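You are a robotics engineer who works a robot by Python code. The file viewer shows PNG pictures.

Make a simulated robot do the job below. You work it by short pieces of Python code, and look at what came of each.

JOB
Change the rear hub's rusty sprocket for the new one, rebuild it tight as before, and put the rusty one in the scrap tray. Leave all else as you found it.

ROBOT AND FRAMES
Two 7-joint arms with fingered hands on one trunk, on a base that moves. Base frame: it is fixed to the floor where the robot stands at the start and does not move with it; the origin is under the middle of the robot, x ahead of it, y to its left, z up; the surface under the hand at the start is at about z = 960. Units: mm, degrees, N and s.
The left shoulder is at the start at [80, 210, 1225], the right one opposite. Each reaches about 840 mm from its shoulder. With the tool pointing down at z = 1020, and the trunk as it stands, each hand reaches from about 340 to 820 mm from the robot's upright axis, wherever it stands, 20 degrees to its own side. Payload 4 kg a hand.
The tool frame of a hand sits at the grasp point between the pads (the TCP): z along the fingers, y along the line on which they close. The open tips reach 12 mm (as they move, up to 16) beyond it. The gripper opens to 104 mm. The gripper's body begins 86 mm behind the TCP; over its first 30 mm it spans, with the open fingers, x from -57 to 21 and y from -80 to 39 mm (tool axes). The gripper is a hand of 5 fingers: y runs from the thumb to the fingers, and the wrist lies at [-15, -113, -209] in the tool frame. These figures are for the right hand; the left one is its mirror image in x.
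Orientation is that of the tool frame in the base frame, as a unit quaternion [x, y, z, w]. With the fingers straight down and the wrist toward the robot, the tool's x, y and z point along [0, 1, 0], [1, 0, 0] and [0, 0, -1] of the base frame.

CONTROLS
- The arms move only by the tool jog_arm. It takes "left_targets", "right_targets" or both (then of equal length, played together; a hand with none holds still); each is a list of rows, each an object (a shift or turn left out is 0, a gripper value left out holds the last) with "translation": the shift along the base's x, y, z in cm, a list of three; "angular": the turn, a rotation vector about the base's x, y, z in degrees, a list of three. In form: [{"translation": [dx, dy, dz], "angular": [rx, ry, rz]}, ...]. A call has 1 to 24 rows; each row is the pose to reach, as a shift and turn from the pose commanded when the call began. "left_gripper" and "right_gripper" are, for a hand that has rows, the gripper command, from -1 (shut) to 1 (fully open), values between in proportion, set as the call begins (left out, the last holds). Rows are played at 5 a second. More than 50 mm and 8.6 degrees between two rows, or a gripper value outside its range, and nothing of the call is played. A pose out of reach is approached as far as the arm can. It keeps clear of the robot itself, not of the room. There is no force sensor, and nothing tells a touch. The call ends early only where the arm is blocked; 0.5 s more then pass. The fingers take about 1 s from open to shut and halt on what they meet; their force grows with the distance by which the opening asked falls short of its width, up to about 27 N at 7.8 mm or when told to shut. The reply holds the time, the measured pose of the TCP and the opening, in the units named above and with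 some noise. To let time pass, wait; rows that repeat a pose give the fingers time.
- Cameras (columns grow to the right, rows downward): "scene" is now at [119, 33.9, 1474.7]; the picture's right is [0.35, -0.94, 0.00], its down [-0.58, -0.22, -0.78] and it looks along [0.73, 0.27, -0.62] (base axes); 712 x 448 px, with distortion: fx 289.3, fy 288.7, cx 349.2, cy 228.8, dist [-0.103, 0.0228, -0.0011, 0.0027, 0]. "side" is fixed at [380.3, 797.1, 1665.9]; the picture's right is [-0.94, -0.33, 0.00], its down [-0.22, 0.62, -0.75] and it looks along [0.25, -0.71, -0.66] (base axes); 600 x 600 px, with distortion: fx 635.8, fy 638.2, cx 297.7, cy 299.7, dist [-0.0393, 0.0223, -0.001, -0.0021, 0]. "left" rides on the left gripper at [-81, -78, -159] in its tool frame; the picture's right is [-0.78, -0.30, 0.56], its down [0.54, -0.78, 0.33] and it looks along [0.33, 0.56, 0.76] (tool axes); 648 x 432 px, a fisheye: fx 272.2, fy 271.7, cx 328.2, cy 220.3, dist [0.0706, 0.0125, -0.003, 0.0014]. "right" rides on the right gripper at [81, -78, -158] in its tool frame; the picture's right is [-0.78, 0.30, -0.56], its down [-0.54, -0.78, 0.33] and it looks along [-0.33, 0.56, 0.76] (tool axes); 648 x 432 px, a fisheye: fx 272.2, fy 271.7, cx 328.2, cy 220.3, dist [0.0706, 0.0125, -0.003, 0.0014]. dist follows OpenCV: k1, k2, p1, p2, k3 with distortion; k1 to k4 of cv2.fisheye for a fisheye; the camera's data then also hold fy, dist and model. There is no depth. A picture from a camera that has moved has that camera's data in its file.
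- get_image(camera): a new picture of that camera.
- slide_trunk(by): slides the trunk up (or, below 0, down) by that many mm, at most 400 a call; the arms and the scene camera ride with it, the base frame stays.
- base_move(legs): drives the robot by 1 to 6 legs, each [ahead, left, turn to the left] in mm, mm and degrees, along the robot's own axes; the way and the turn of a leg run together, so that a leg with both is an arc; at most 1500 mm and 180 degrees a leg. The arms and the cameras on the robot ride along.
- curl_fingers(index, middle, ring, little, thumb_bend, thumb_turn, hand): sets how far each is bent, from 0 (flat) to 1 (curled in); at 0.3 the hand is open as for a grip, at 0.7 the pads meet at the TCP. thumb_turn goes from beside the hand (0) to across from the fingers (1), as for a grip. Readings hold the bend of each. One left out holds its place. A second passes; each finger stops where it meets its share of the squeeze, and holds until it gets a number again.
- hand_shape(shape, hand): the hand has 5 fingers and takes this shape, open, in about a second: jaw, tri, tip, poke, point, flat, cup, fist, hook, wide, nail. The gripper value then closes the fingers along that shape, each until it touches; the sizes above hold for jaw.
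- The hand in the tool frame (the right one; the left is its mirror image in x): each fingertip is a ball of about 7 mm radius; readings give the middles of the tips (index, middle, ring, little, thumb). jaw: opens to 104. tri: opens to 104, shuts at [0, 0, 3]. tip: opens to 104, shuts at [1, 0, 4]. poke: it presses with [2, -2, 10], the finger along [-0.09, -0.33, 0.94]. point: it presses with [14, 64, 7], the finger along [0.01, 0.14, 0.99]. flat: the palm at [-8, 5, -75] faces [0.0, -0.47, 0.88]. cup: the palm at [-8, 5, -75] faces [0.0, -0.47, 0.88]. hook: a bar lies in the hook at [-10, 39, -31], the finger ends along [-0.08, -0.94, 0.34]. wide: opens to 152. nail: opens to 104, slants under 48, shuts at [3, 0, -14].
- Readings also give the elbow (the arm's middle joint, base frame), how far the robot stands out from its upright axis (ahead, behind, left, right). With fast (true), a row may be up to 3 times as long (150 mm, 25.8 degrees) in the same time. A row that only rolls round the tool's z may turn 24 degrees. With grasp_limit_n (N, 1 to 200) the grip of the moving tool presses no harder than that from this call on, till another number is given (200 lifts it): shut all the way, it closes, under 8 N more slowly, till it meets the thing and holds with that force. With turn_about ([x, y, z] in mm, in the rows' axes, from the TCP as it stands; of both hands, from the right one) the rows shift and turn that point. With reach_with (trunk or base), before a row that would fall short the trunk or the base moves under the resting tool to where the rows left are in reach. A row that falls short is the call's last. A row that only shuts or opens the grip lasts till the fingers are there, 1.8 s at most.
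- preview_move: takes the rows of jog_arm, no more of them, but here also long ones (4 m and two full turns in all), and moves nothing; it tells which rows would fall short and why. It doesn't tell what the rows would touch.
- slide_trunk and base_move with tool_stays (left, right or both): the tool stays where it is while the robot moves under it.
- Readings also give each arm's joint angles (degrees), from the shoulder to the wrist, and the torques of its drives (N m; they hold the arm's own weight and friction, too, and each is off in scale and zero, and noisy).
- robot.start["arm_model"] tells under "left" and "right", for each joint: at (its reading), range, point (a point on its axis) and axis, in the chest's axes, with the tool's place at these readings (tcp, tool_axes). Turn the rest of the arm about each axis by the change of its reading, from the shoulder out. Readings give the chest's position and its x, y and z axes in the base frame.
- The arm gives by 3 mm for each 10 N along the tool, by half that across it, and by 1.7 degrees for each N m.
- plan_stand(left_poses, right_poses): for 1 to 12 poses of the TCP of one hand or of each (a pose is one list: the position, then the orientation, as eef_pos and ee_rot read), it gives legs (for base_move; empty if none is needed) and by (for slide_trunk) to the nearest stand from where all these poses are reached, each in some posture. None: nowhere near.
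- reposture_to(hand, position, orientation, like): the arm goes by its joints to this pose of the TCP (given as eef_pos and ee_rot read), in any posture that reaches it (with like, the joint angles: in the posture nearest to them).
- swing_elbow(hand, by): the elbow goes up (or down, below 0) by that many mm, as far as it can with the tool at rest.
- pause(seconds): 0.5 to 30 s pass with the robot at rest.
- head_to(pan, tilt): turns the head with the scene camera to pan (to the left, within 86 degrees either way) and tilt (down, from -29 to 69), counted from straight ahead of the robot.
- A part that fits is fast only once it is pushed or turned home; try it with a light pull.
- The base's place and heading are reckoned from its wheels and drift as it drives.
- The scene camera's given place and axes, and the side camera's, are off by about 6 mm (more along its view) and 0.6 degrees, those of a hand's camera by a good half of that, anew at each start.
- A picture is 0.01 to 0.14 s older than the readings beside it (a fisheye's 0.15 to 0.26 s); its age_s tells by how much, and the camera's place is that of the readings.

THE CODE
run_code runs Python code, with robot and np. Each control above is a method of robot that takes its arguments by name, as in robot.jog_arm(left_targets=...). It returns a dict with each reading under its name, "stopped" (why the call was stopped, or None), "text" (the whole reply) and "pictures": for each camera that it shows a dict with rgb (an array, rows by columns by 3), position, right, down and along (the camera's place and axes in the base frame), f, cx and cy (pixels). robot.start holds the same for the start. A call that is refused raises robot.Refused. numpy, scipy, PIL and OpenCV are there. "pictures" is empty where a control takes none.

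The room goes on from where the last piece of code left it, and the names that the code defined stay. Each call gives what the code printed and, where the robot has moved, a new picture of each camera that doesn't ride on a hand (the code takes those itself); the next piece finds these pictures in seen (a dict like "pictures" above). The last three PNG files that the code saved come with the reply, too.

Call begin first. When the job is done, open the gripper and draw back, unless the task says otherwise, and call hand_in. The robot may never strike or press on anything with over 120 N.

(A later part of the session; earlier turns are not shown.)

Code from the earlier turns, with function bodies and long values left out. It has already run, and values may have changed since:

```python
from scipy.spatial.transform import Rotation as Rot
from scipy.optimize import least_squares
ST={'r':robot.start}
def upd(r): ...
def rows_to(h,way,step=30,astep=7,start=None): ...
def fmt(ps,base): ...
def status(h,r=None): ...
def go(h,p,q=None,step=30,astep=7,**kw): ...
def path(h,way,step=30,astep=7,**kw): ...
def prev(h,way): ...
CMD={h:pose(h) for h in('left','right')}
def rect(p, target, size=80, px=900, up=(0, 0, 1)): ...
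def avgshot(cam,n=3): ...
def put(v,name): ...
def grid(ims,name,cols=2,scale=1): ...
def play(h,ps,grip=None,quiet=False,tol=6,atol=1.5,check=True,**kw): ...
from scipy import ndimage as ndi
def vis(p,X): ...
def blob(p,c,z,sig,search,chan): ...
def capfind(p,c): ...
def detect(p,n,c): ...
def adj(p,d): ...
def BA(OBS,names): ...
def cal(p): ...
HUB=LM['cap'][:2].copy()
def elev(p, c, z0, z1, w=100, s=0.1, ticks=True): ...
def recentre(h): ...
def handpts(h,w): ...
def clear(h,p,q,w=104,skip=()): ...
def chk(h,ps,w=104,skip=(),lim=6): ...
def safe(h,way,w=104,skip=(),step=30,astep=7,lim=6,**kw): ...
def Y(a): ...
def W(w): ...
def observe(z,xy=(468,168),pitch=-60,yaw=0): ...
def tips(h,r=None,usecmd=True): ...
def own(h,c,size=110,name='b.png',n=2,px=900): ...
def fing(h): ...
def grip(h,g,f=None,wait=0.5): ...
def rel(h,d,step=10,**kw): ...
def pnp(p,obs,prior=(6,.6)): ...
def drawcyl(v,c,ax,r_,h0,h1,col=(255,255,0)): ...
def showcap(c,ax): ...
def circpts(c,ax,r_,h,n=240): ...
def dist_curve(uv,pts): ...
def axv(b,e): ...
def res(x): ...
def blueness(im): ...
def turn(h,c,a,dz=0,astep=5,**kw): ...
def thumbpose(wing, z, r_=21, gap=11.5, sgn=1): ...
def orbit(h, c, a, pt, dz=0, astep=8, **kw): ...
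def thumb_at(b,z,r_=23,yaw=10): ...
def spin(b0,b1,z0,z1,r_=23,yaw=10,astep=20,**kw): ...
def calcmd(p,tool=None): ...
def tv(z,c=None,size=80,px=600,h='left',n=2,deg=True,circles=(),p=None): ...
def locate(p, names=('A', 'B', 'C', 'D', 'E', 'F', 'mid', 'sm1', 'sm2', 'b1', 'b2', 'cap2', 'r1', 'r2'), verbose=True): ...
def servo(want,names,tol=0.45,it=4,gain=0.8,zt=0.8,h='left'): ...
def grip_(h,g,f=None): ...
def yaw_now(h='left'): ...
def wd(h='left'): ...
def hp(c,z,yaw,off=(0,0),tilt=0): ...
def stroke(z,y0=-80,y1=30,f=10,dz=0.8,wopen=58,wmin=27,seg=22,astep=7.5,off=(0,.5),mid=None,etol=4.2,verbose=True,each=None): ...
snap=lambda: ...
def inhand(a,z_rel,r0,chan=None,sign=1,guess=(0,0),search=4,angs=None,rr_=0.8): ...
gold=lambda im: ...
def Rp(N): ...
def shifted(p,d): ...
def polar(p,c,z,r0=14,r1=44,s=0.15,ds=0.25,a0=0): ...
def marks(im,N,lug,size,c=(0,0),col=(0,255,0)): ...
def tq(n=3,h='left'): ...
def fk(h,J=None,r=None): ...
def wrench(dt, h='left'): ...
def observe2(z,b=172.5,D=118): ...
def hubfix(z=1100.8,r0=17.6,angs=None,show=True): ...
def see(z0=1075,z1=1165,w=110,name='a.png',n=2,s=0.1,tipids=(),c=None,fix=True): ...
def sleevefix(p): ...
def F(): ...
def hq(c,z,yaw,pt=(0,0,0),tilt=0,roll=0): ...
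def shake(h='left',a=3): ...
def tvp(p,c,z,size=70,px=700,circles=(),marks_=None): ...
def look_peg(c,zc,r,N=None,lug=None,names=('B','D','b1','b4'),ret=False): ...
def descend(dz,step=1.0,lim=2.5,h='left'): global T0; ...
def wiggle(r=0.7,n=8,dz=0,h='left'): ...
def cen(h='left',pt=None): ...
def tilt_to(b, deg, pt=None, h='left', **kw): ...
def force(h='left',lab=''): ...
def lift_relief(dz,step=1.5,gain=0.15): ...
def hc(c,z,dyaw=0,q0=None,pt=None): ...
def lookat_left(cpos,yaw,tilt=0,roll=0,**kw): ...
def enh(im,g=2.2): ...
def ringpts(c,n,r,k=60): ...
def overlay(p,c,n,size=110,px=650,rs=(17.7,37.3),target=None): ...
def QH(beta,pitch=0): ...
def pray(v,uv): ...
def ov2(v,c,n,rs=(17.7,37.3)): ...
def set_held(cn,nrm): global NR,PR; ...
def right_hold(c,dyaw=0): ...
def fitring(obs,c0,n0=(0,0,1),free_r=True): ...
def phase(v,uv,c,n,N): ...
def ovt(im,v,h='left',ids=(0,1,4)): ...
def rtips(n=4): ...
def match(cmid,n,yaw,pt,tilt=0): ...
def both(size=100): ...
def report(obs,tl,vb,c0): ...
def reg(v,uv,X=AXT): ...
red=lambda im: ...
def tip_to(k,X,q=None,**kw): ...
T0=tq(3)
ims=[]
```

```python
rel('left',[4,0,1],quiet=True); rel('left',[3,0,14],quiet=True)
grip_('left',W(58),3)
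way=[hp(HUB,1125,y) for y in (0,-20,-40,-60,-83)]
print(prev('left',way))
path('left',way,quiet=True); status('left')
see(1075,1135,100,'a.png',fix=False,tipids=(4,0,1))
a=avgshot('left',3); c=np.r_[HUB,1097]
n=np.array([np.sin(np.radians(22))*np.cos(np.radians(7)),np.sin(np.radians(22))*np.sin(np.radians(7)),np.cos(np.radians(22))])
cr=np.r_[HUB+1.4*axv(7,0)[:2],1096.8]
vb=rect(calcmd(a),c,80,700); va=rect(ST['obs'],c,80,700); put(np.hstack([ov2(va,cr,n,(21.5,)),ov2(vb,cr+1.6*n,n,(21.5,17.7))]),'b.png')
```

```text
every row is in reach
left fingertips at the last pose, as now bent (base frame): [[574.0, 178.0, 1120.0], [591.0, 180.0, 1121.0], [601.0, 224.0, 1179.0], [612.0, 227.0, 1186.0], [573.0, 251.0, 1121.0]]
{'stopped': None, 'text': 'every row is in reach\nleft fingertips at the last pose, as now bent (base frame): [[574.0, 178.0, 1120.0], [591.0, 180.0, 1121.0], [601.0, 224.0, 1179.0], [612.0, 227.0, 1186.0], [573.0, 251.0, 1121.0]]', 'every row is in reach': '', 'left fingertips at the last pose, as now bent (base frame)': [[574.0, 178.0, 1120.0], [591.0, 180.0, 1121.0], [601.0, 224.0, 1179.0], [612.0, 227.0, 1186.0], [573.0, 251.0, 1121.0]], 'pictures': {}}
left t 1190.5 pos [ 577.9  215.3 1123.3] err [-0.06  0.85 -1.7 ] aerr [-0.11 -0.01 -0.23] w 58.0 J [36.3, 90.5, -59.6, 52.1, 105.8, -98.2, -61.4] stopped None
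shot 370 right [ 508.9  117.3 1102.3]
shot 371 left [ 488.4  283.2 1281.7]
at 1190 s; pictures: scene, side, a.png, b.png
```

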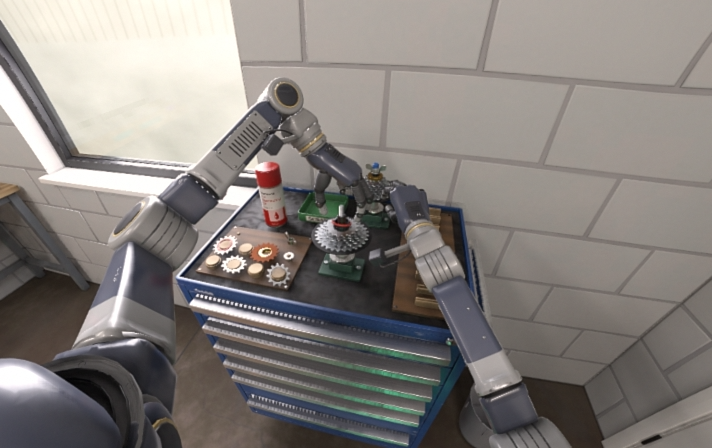

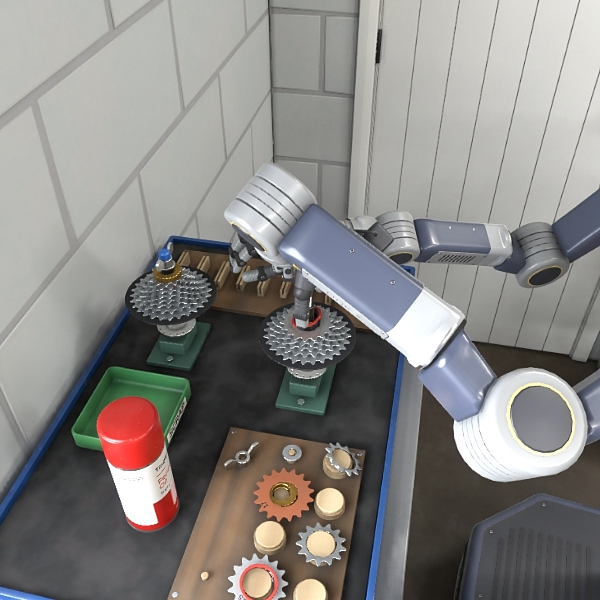

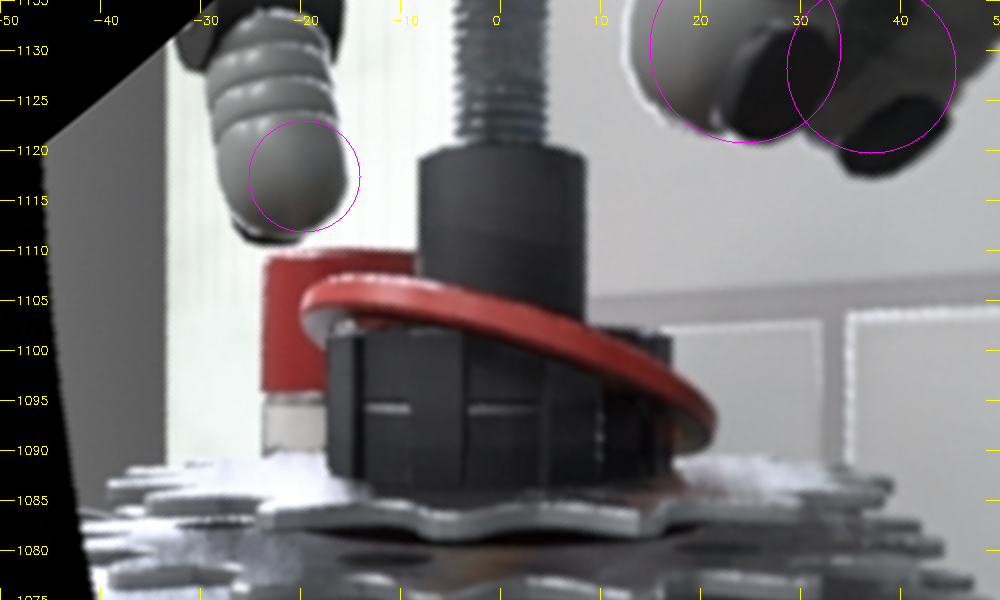

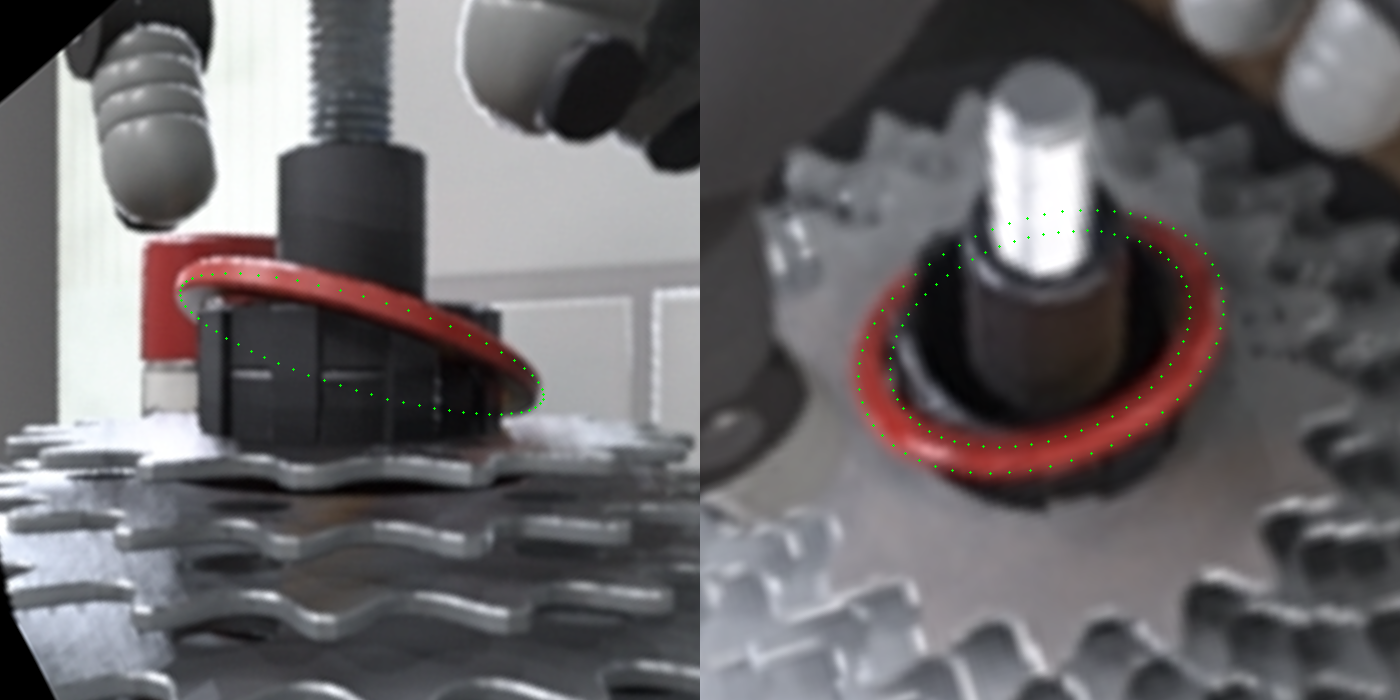

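```python
def nrm(b,t): return np.r_[np.sin(np.radians(t))*axv(b,0)[:2],np.cos(np.radians(t))]
PT=np.array([0,0,3.7])
cg=np.r_[cr[:2]+1.0*axv(7,0)[:2],1099.9]
way=[match(cg+[0,0,18],nrm(7,20),-83,PT),match(cg+[0,0,3],nrm(7,20),-83,PT)]
print(robot.preview_move(left_targets=fmt(rows_to('left',way,8,4),CMD['left']))['text'])
path('left',way,step=6,astep=4,quiet=True); T0=tq(3); status('left')
see(1075,1135,100,'a.png',fix=False,tipids=(4,0,1))
a=avgshot('left',3); vb=rect(calcmd(a),c,90,800); put(ovt(ov2(vb,cr+1.6*n,n,(21.5,17.7)),vb),'b.png'); print(tips('left')[[0,1,4]]-np.r_[HUB,0])
```

```text
every row is in reach
left fingertips at the last pose, as now bent (base frame): [[577.0, 178.0, 1104.0], [593.0, 180.0, 1099.0], [622.0, 227.0, 1148.0], [635.0, 230.0, 1151.0], [575.0, 251.0, 1102.0]]
left t 1194.6 pos [ 580.8  215.  1105.6] err [-0.8   0.1  -0.78] aerr [-0.08 -0.16 -0.23] w 58.0 J [20.5, 94.1, -61.7, 17.9, 105.9, -113.4, -67.5] stopped None
shot 372 right [ 508.4  117.5 1102.4]
shot 373 left [ 548.   291.  1282.4]
[[  -0.57  -36.54 1105.6 ]
 [  15.65  -34.45 1101.14]
 [  -1.57   37.49 1103.42]]
at 1195 s; pictures: scene, side, a.png, b.png
```

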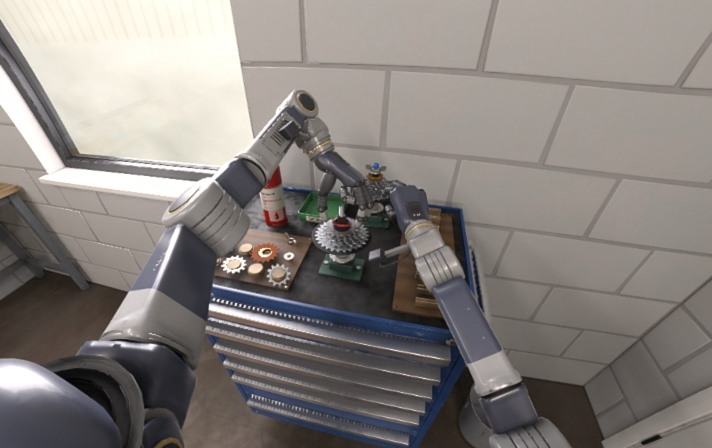

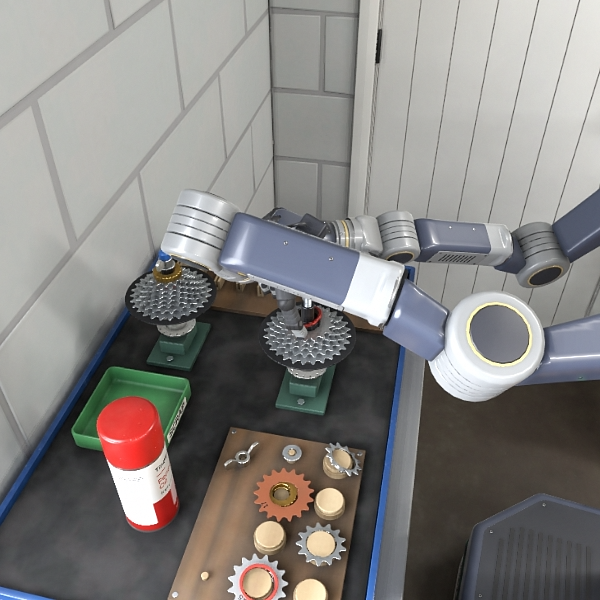

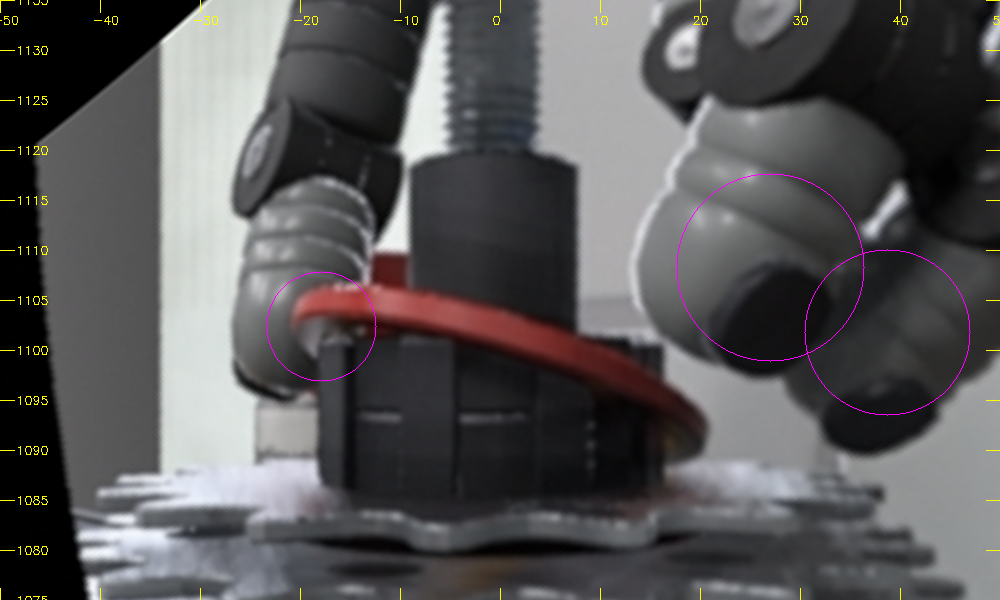

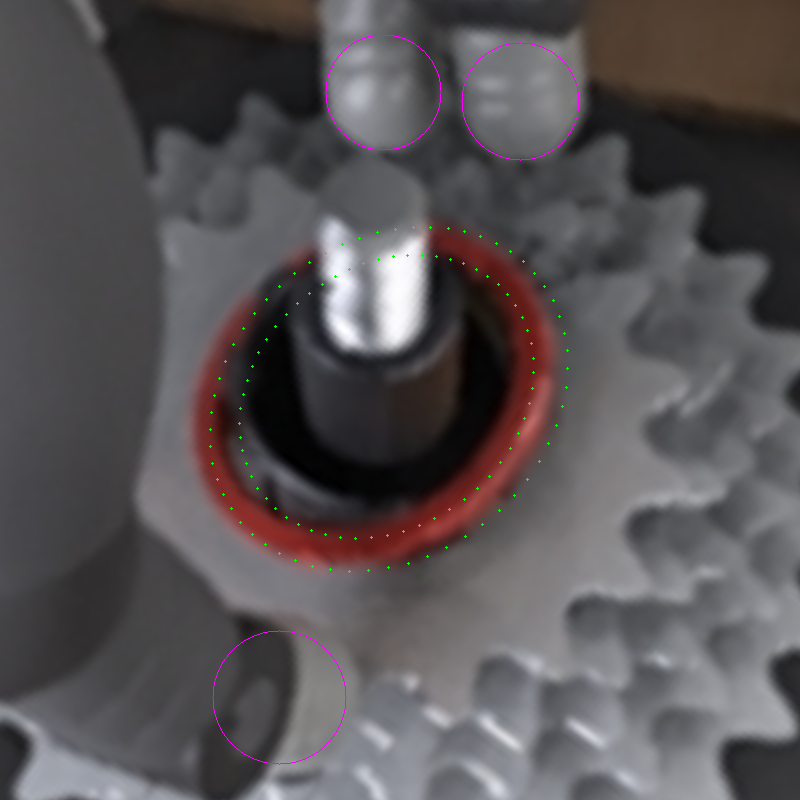

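```python
rel('left',[1.5,-0.3,-2],quiet=True); T0=tq(2); descend(2,1,2)
grip('left',-1,3); upd(robot.pause(seconds=1.0)); force()
see(1075,1135,100,'a.png',fix=False,tipids=(4,0,1))
a=avgshot('left',3); vb=rect(calcmd(a),c,90,800); put(ovt(ov2(vb,cr+1.6*n,n,(21.5,17.7)),vb),'b.png'); print(tips('left')[[0,1,4]]-np.r_[HUB,0])
```

```text
z 1103.4 F [0.11 0.21 0.36] w 58.0
z 1102.4 F [-0.15 -0.32 -0.3 ] w 58.0
w 43.0 tips [[-8.5, 24.8, 4.4], [8.5, 35.4, 4.5], [24.5, -5.9, -60.7], [36.9, -6.6, -66.3], [-0.6, -27.0, 2.8]] bend [0.56, 0.49, 0.98, 0.99, 0.55, 1.0] tq [0.38, 24.5, 2.29, 3.45, 0.76, -0.2, -0.06]
 c [ 581.84  214.44 1098.9 ] F [-0.67  0.8  -1.17] w 43.0
shot 374 right [ 508.4  117.3 1102.5]
shot 375 left [ 551.4  289.4 1278.5]
[[  -1.26  -25.63 1101.15]
 [  15.85  -34.2  1095.24]
 [   0.34   26.76 1099.95]]
at 1202 s; pictures: scene, side, a.png, b.png
```

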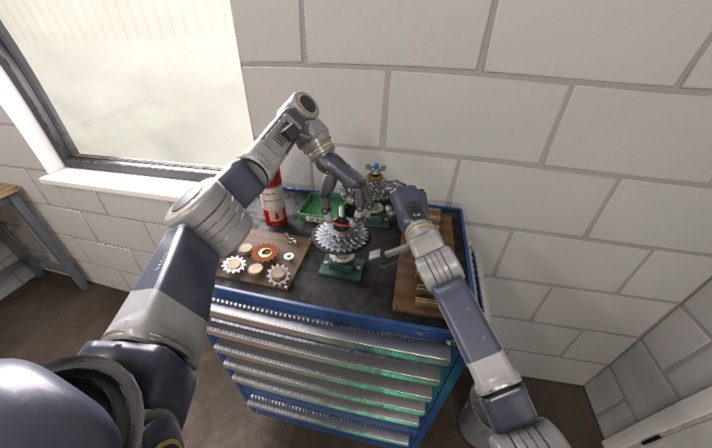

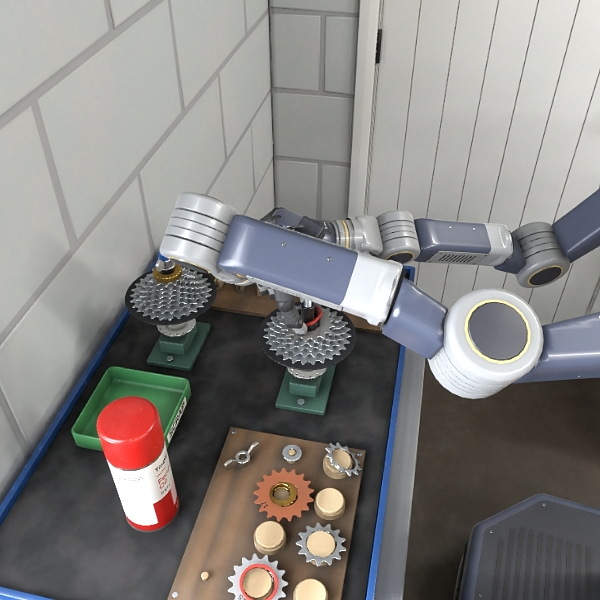

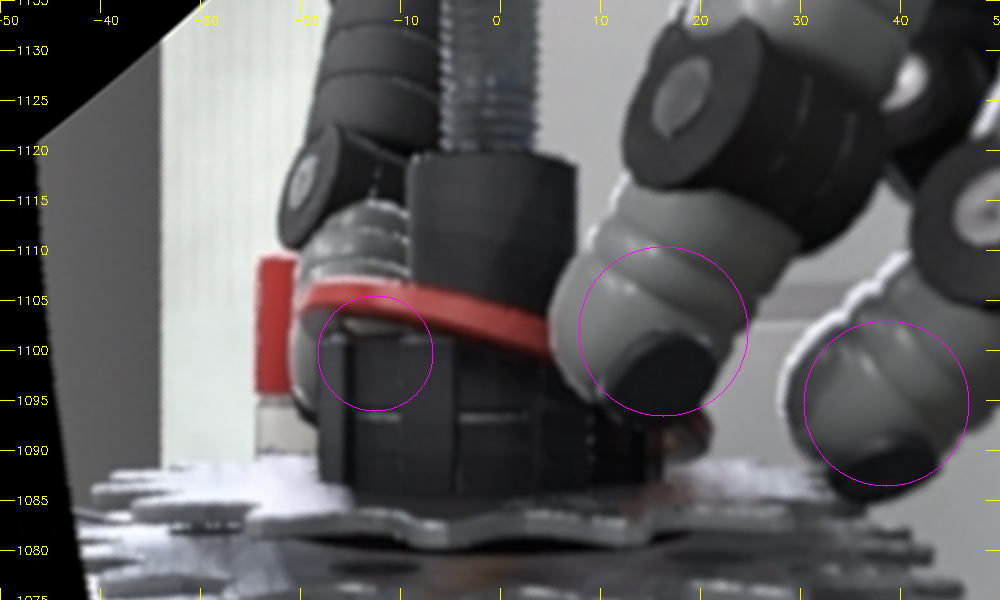

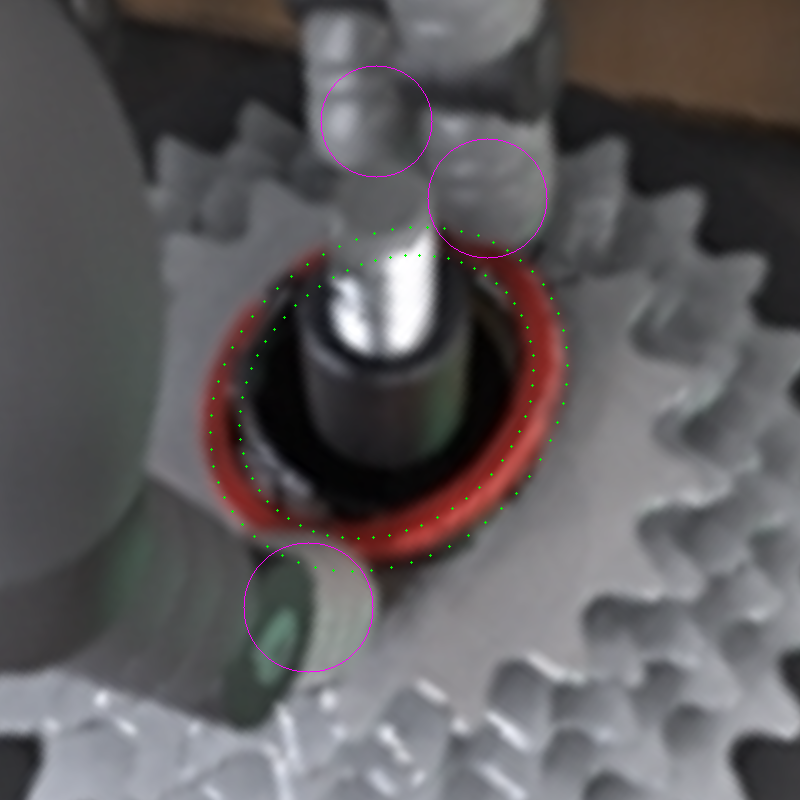

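```python
def pivot(P_,b,deg,h='left',d=(0,0,0),astep=1.5,**kw):
    # lower the side at bearing b by deg about the world point P_
    p,q=CMD[h]; ax=np.cross([0,0,1],axv(b,0)); n_=max(1,int(np.ceil(abs(deg)/astep))); P_=np.array(P_,float); d=np.array(d,float)
    ps=[]
    for i in range(1,n_+1):
        R=Rot.from_rotvec(np.radians(deg*i/n_)*ax); ps.append((P_+R.apply(p-P_)+d*i/n_,R*q))
    return play(h,ps,quiet=True,**kw)
PH=np.r_[HUB+12*axv(187,0)[:2],1103]
pivot(PH,187,5); upd(robot.pause(seconds=1.0)); grip('left',-1,3); force()
see(1075,1135,100,'a.png',fix=False,tipids=(4,0,1))
a=avgshot('left',3); vb=rect(calcmd(a),c,90,800); put(ovt(ov2(vb,cr+1.6*n,n,(21.5,17.7)),vb),'b.png'); print(tips('left')[[0,1,4]]-np.r_[HUB,0])
```

```text
w 40.0 tips [[-9.4, 24.2, 5.2], [8.6, 32.1, 4.0], [25.3, -6.1, -60.8], [36.9, -6.6, -66.3], [-1.2, -26.5, 3.5]] bend [0.56, 0.51, 0.99, 0.99, 0.55, 1.0] tq [-0.17, 24.73, 3.92, 3.83, 1.21, 0.18, -0.04]
 c [ 582.14  214.48 1100.3 ] F [ 0.76 -0.63  0.86] w 40.0
shot 376 right [ 508.4  117.6 1102.4]
shot 377 left [ 535.6  287.5 1277.4]
[[  -2.27  -25.14 1101.28]
 [  16.26  -30.83 1097.78]
 [  -0.15   26.2  1100.8 ]]
at 1205 s; pictures: scene, side, a.png, b.png
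```

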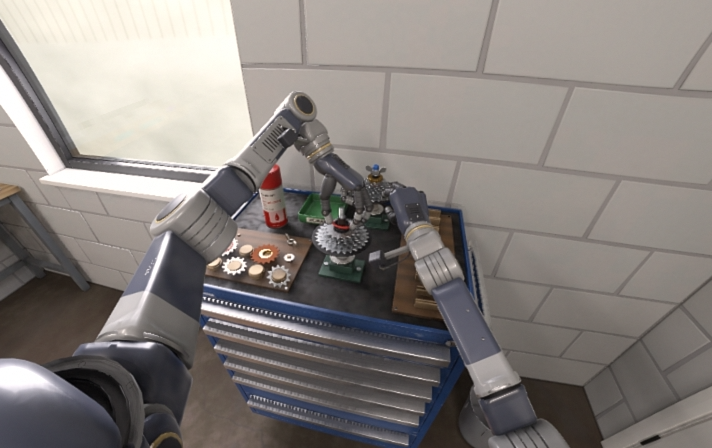

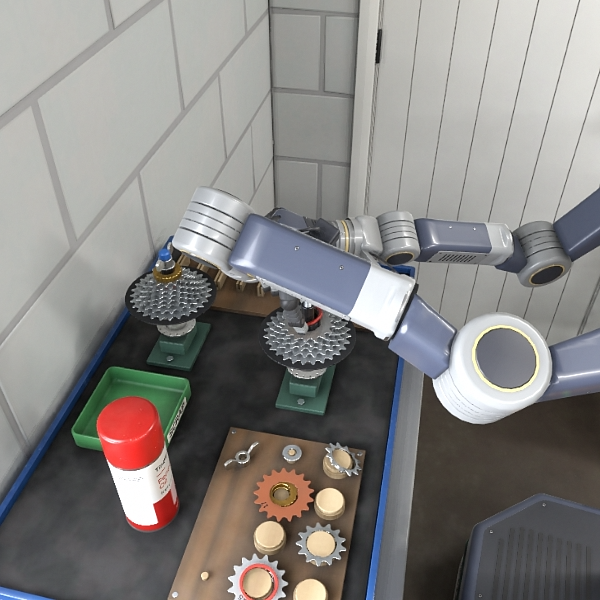

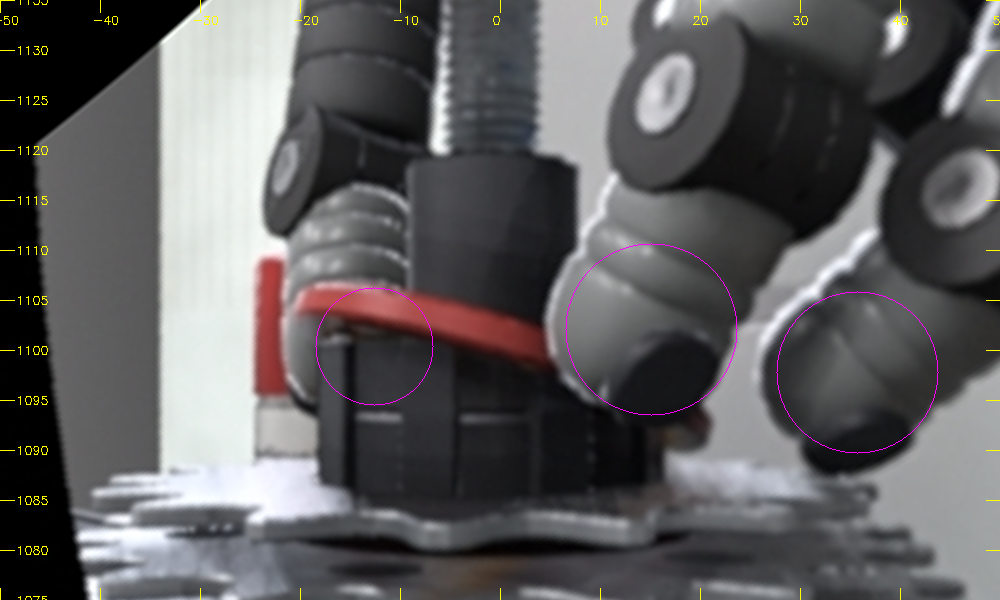

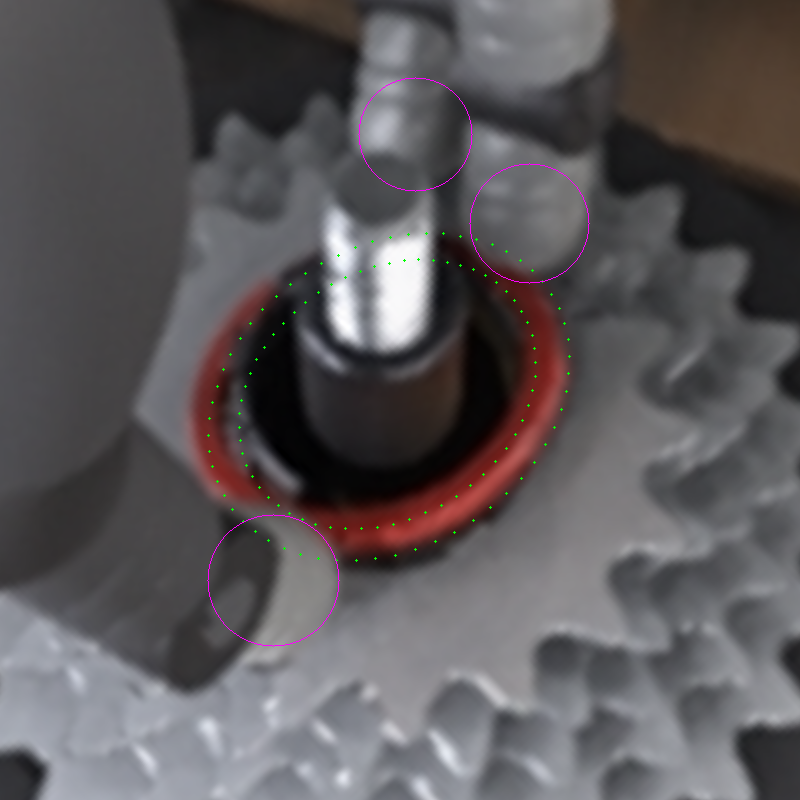

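```python
upd(robot.pause(seconds=2)); fing('left')
grip('left',-1,5); upd(robot.pause(seconds=1.5)); fing('left'); force()
see(1075,1135,100,'a.png',fix=False,tipids=(4,0,1))
a=avgshot('left',3); vb=rect(calcmd(a),c,90,800); put(ovt(ov2(vb,cr+1.6*n,n,(21.5,17.7)),vb),'b.png'); print(tips('left')[[0,1,4]]-np.r_[HUB,0])
```

```text
w 40.9 tips [[-9.2, 23.2, 3.6], [8.6, 32.1, 4.0], [25.3, -6.1, -60.8], [36.9, -6.6, -66.3], [0.1, -26.6, 2.1]] bend [0.56, 0.51, 0.99, 0.99, 0.55, 1.0] tq [-0.14, 24.6, 4.11, 3.79, 1.22, 0.08, -0.01]
w 37.7 tips [[-8.5, 22.0, 4.2], [9.4, 31.5, 3.7], [24.9, -4.9, -62.7], [35.2, -6.1, -69.6], [-0.1, -26.2, 3.5]] bend [0.57, 0.52, 1.0, 1.0, 0.56, 1.0] tq [-0.51, 23.7, 3.69, 3.76, 1.29, 0.19, -0.02]
w 35.3 tips [[-9.1, 22.3, 4.0], [9.2, 28.5, 4.3], [25.0, -4.7, -64.3], [35.2, -6.1, -69.6], [-0.1, -26.2, 3.5]] bend [0.58, 0.54, 1.0, 1.0, 0.58, 1.0] tq [-0.79, 22.59, 3.44, 4.21, 1.3, -0.01, -0.01]
 c [ 582.14  214.48 1100.3 ] F [-1.12 -2.38 -2.96] w 35.3
shot 378 right [ 508.4  117.8 1102.4]
shot 379 left [ 534.7  289.4 1278.5]
[[  -1.91  -23.19 1102.36]
 [  16.32  -27.19 1097.34]
 [   0.94   26.03 1100.52]]
at 1211 s; pictures: scene, side, a.png, b.png
```

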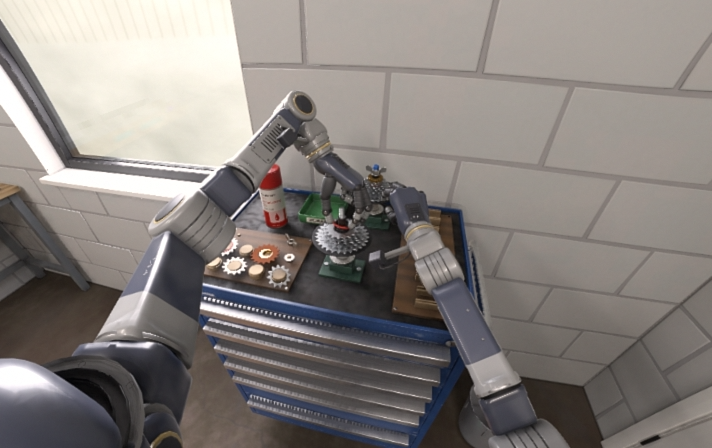

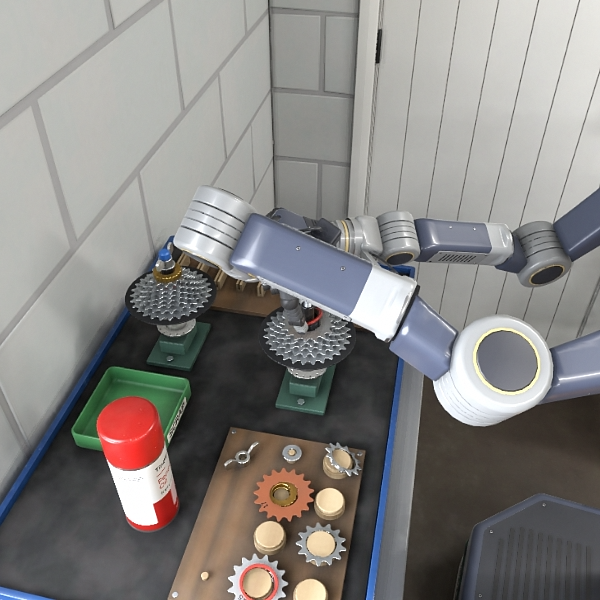

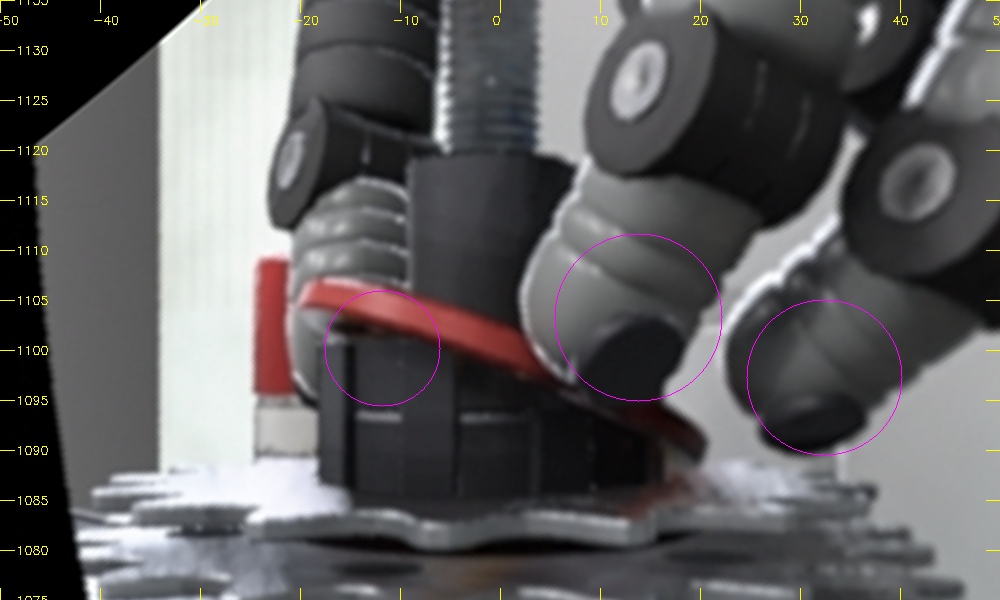

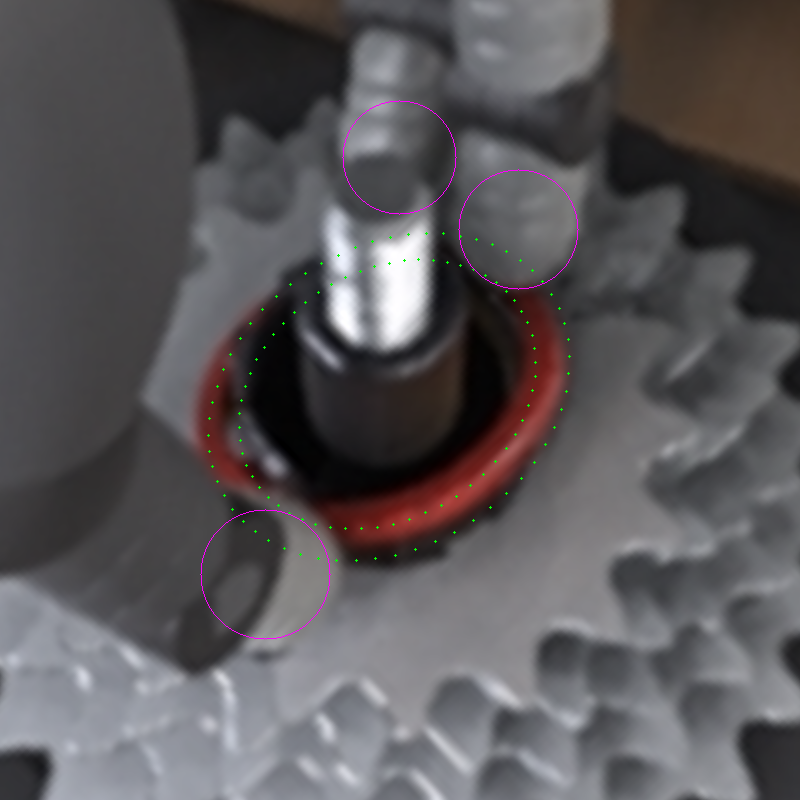

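```python
grip('left',W(58),5); rel('left',[0,0,18],step=5,quiet=True)
way=[hp(HUB,1125,y) for y in (-83,-60,-40,-20)]
path('left',way,astep=5,quiet=True); upd(robot.pause(seconds=0.5)); status('left')
see(1075,1135,100,'a.png',fix=True,tipids=(4,0,1))
a=avgshot('left',3); c=np.r_[HUB,1097]
def ringat(bh,t,z0): return np.r_[HUB-(17.3+1.6*np.sin(np.radians(t))-17.7*np.cos(np.radians(t)))*axv(bh,0)[:2],z0], nrm(bh+180,t)
cr,n=ringat(165,22,1096.8)
vb=rect(calcmd(a),c,80,700); va=rect(ST['obs'],c,80,700); put(np.hstack([ov2(va,cr,n,(21.5,)),ov2(vb,cr+1.6*n,n,(21.5,17.7))]),'b.png')
```

```text
w 57.6 tips [[-8.3, 35.5, 4.2], [8.5, 34.9, 3.9], [25.0, -6.1, -55.5], [36.4, -8.2, -63.0], [0.0, -37.1, 3.2]] bend [0.48, 0.48, 0.95, 0.96, 0.49, 1.0] tq [0.02, 24.56, 4.08, 3.73, 1.07, 0.11, -0.02]
left t 1218.9 pos [ 577.2  214.7 1123.8] err [-0.76  0.25 -1.2 ] aerr [0.12 0.23 0.05] w 57.6 J [48.9, 91.9, -67.6, 85.6, 79.7, -77.0, 16.1] stopped None
shot 380 right [ 508.6  117.4 1102.6]
shot 381 left [ 476.1  164.4 1283. ]
at 1219 s; pictures: scene, side, a.png, b.png
```

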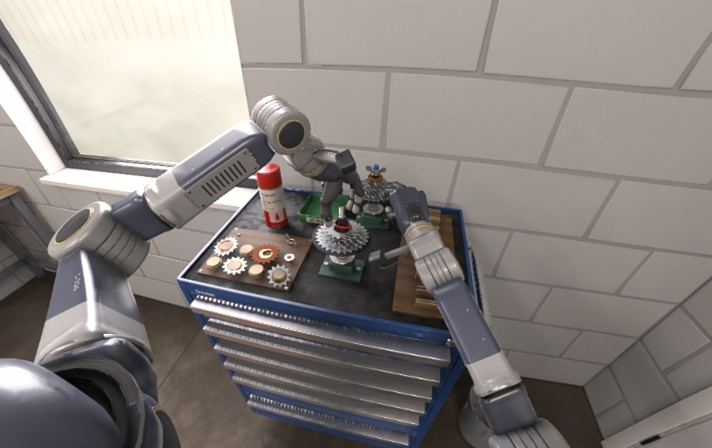

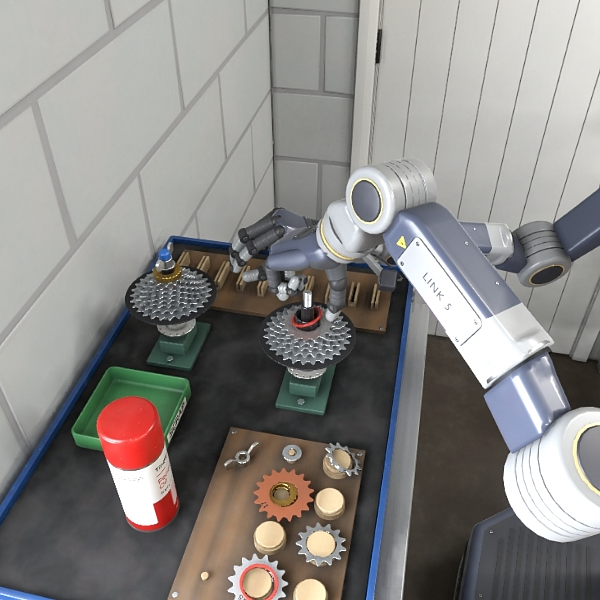

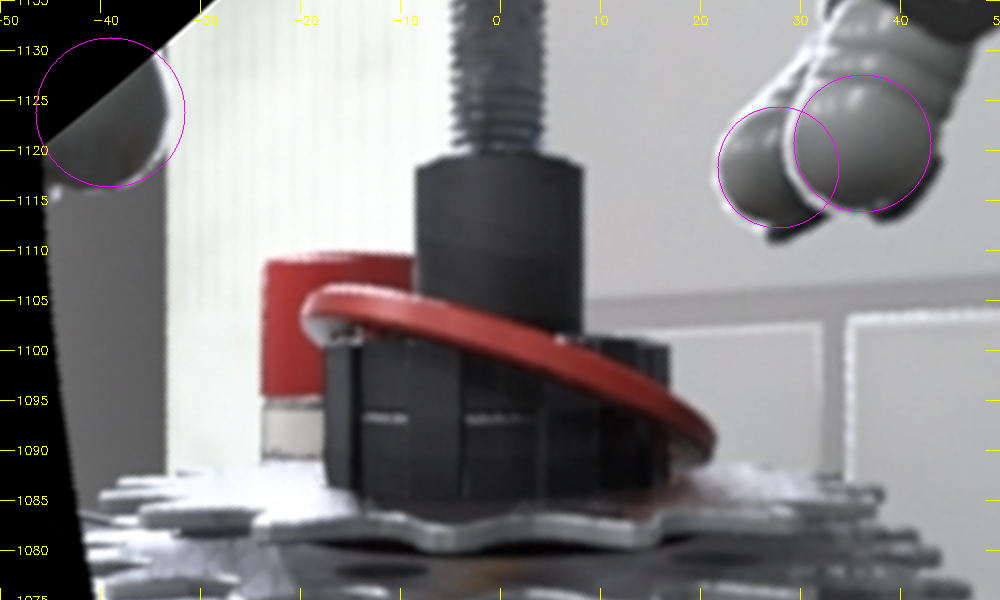

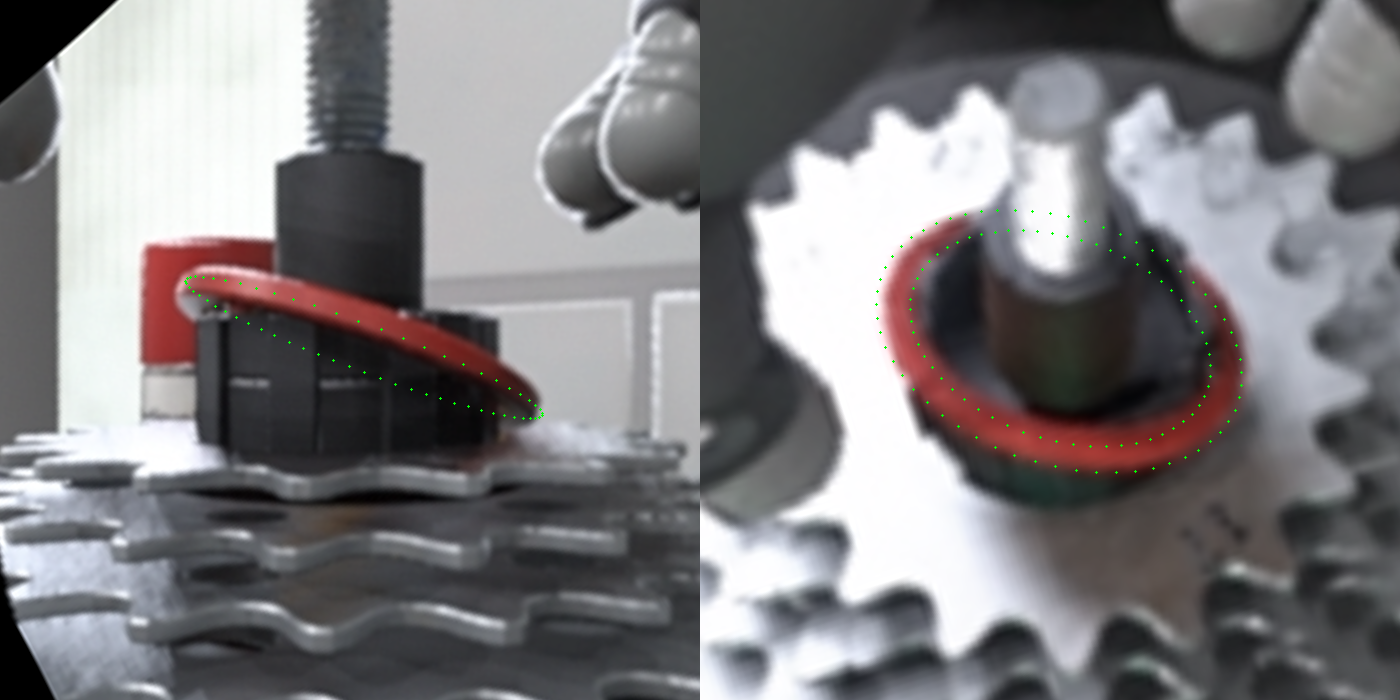

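```python
def ringfit_red(p,u0=-11,u1=18,z0=1085,z1=1112,x0=(175,20,1096.8)):
    s=0.1; im=elev(p,HUB,z0,z1,60,s,False).astype(float); rd=im[...,0]-0.5*(im[...,1]+im[...,2]); rd=rd/(im[...,0]+15)
    d=np.r_[HUB-p['position'][:2],0]; d/=np.linalg.norm(d); rt=np.cross(d,[0,0,1]); pts=[]
    for u in np.arange(u0,u1,1.):
        col=rd[:,int(300+u/s)-2:int(300+u/s)+3].mean(1); m=col>0.5*col.max()
        if col.max()<0.25: continue
        lab,nn=ndi.label(m); k=lab[np.argmax(col)]; ys=np.where(lab==k)[0]
        if len(ys)>55: continue
        pts.append(np.r_[HUB,0]+u*rt+[0,0,z1-ys.mean()*s])
    pts=np.array(pts); o=p['position']; dirs=pts-o
    def res(x):
        c_,n_=ringat(*x); P=ringpts(c_,n_,21.5,720); v=P-o; f=((np.r_[HUB,0]-o)@d)/(v@d); U=v@rt*f; Z=o[2]+v[:,2]*f; near=(P-c_)@d<0
        i=np.argsort(U[near]); return np.interp((pts-np.r_[HUB,0])@rt,U[near][i],Z[near][i])-pts[:,2]
    r_=least_squares(res,x0,diff_step=1e-4,loss='soft_l1',f_scale=.3); print('bh,t,z0',r_.x,'rms',np.sqrt(np.mean(r_.fun**2)),len(pts)); return r_.x
xx=ringfit_red(ST['obs']); cr,n=ringat(*xx)
put(np.hstack([ov2(va,cr,n,(21.5,)),ov2(vb,cr+1.6*n,n,(21.5,17.7))]),'b.png')
```

```text
bh,t,z0 [ 174.44   21.7  1096.17] rms 1.0032205487341574 29
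at 1219 s; pictures: b.png
```

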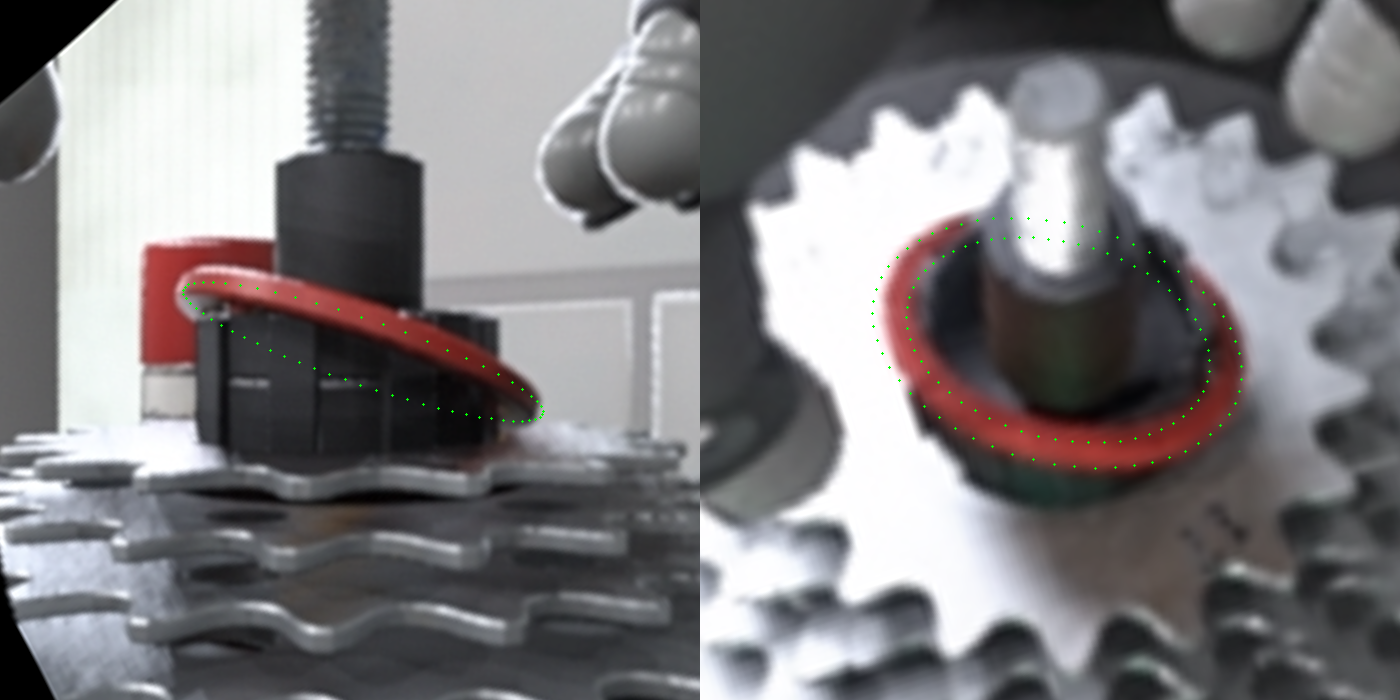

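```python
go('left',*hp(HUB,1125,-6,tilt=4.5),astep=5,quiet=True)
grip('left',W(25),6); upd(robot.pause(seconds=1)); fing('left')
go('left',*hp(HUB,1121,-6,tilt=4.5),step=2,quiet=True); upd(robot.pause(seconds=0.5))
print(tips('left')[[0,1,4]]-np.r_[HUB,0])
see(1085,1135,80,'a.png',fix=False,tipids=(4,0,1))
a=avgshot('left',3); vb=rect(calcmd(a),c,80,800); put(ovt(ov2(vb,cr+1.6*n,n,(21.5,17.7)),vb),'b.png')
```

```text
w 24.7 tips [[-8.9, 18.7, 3.9], [8.5, 20.2, 4.3], [25.0, -6.1, -55.5], [36.0, -8.4, -62.1], [-0.3, -21.0, 3.3]] bend [0.6, 0.6, 0.95, 0.96, 0.61, 1.0] tq [0.29, 18.96, 7.67, 0.24, -0.46, 0.82, 0.0]
w 24.7 tips [[-8.9, 18.7, 3.9], [8.5, 20.2, 4.3], [25.0, -6.1, -55.5], [36.0, -8.4, -62.1], [-0.3, -21.0, 3.3]] bend [0.6, 0.6, 0.95, 0.96, 0.61, 1.0] tq [0.05, 18.86, 7.65, -0.04, -0.43, 0.85, -0.01]
[[  17.31  -10.77 1115.64]
 [  20.58    6.38 1115.13]
 [ -21.11    1.92 1119.36]]
shot 382 right [ 508.6  117.4 1102.6]
shot 383 left [ 503.7  140.7 1284.2]
at 1224 s; pictures: scene, side, a.png, b.png
```

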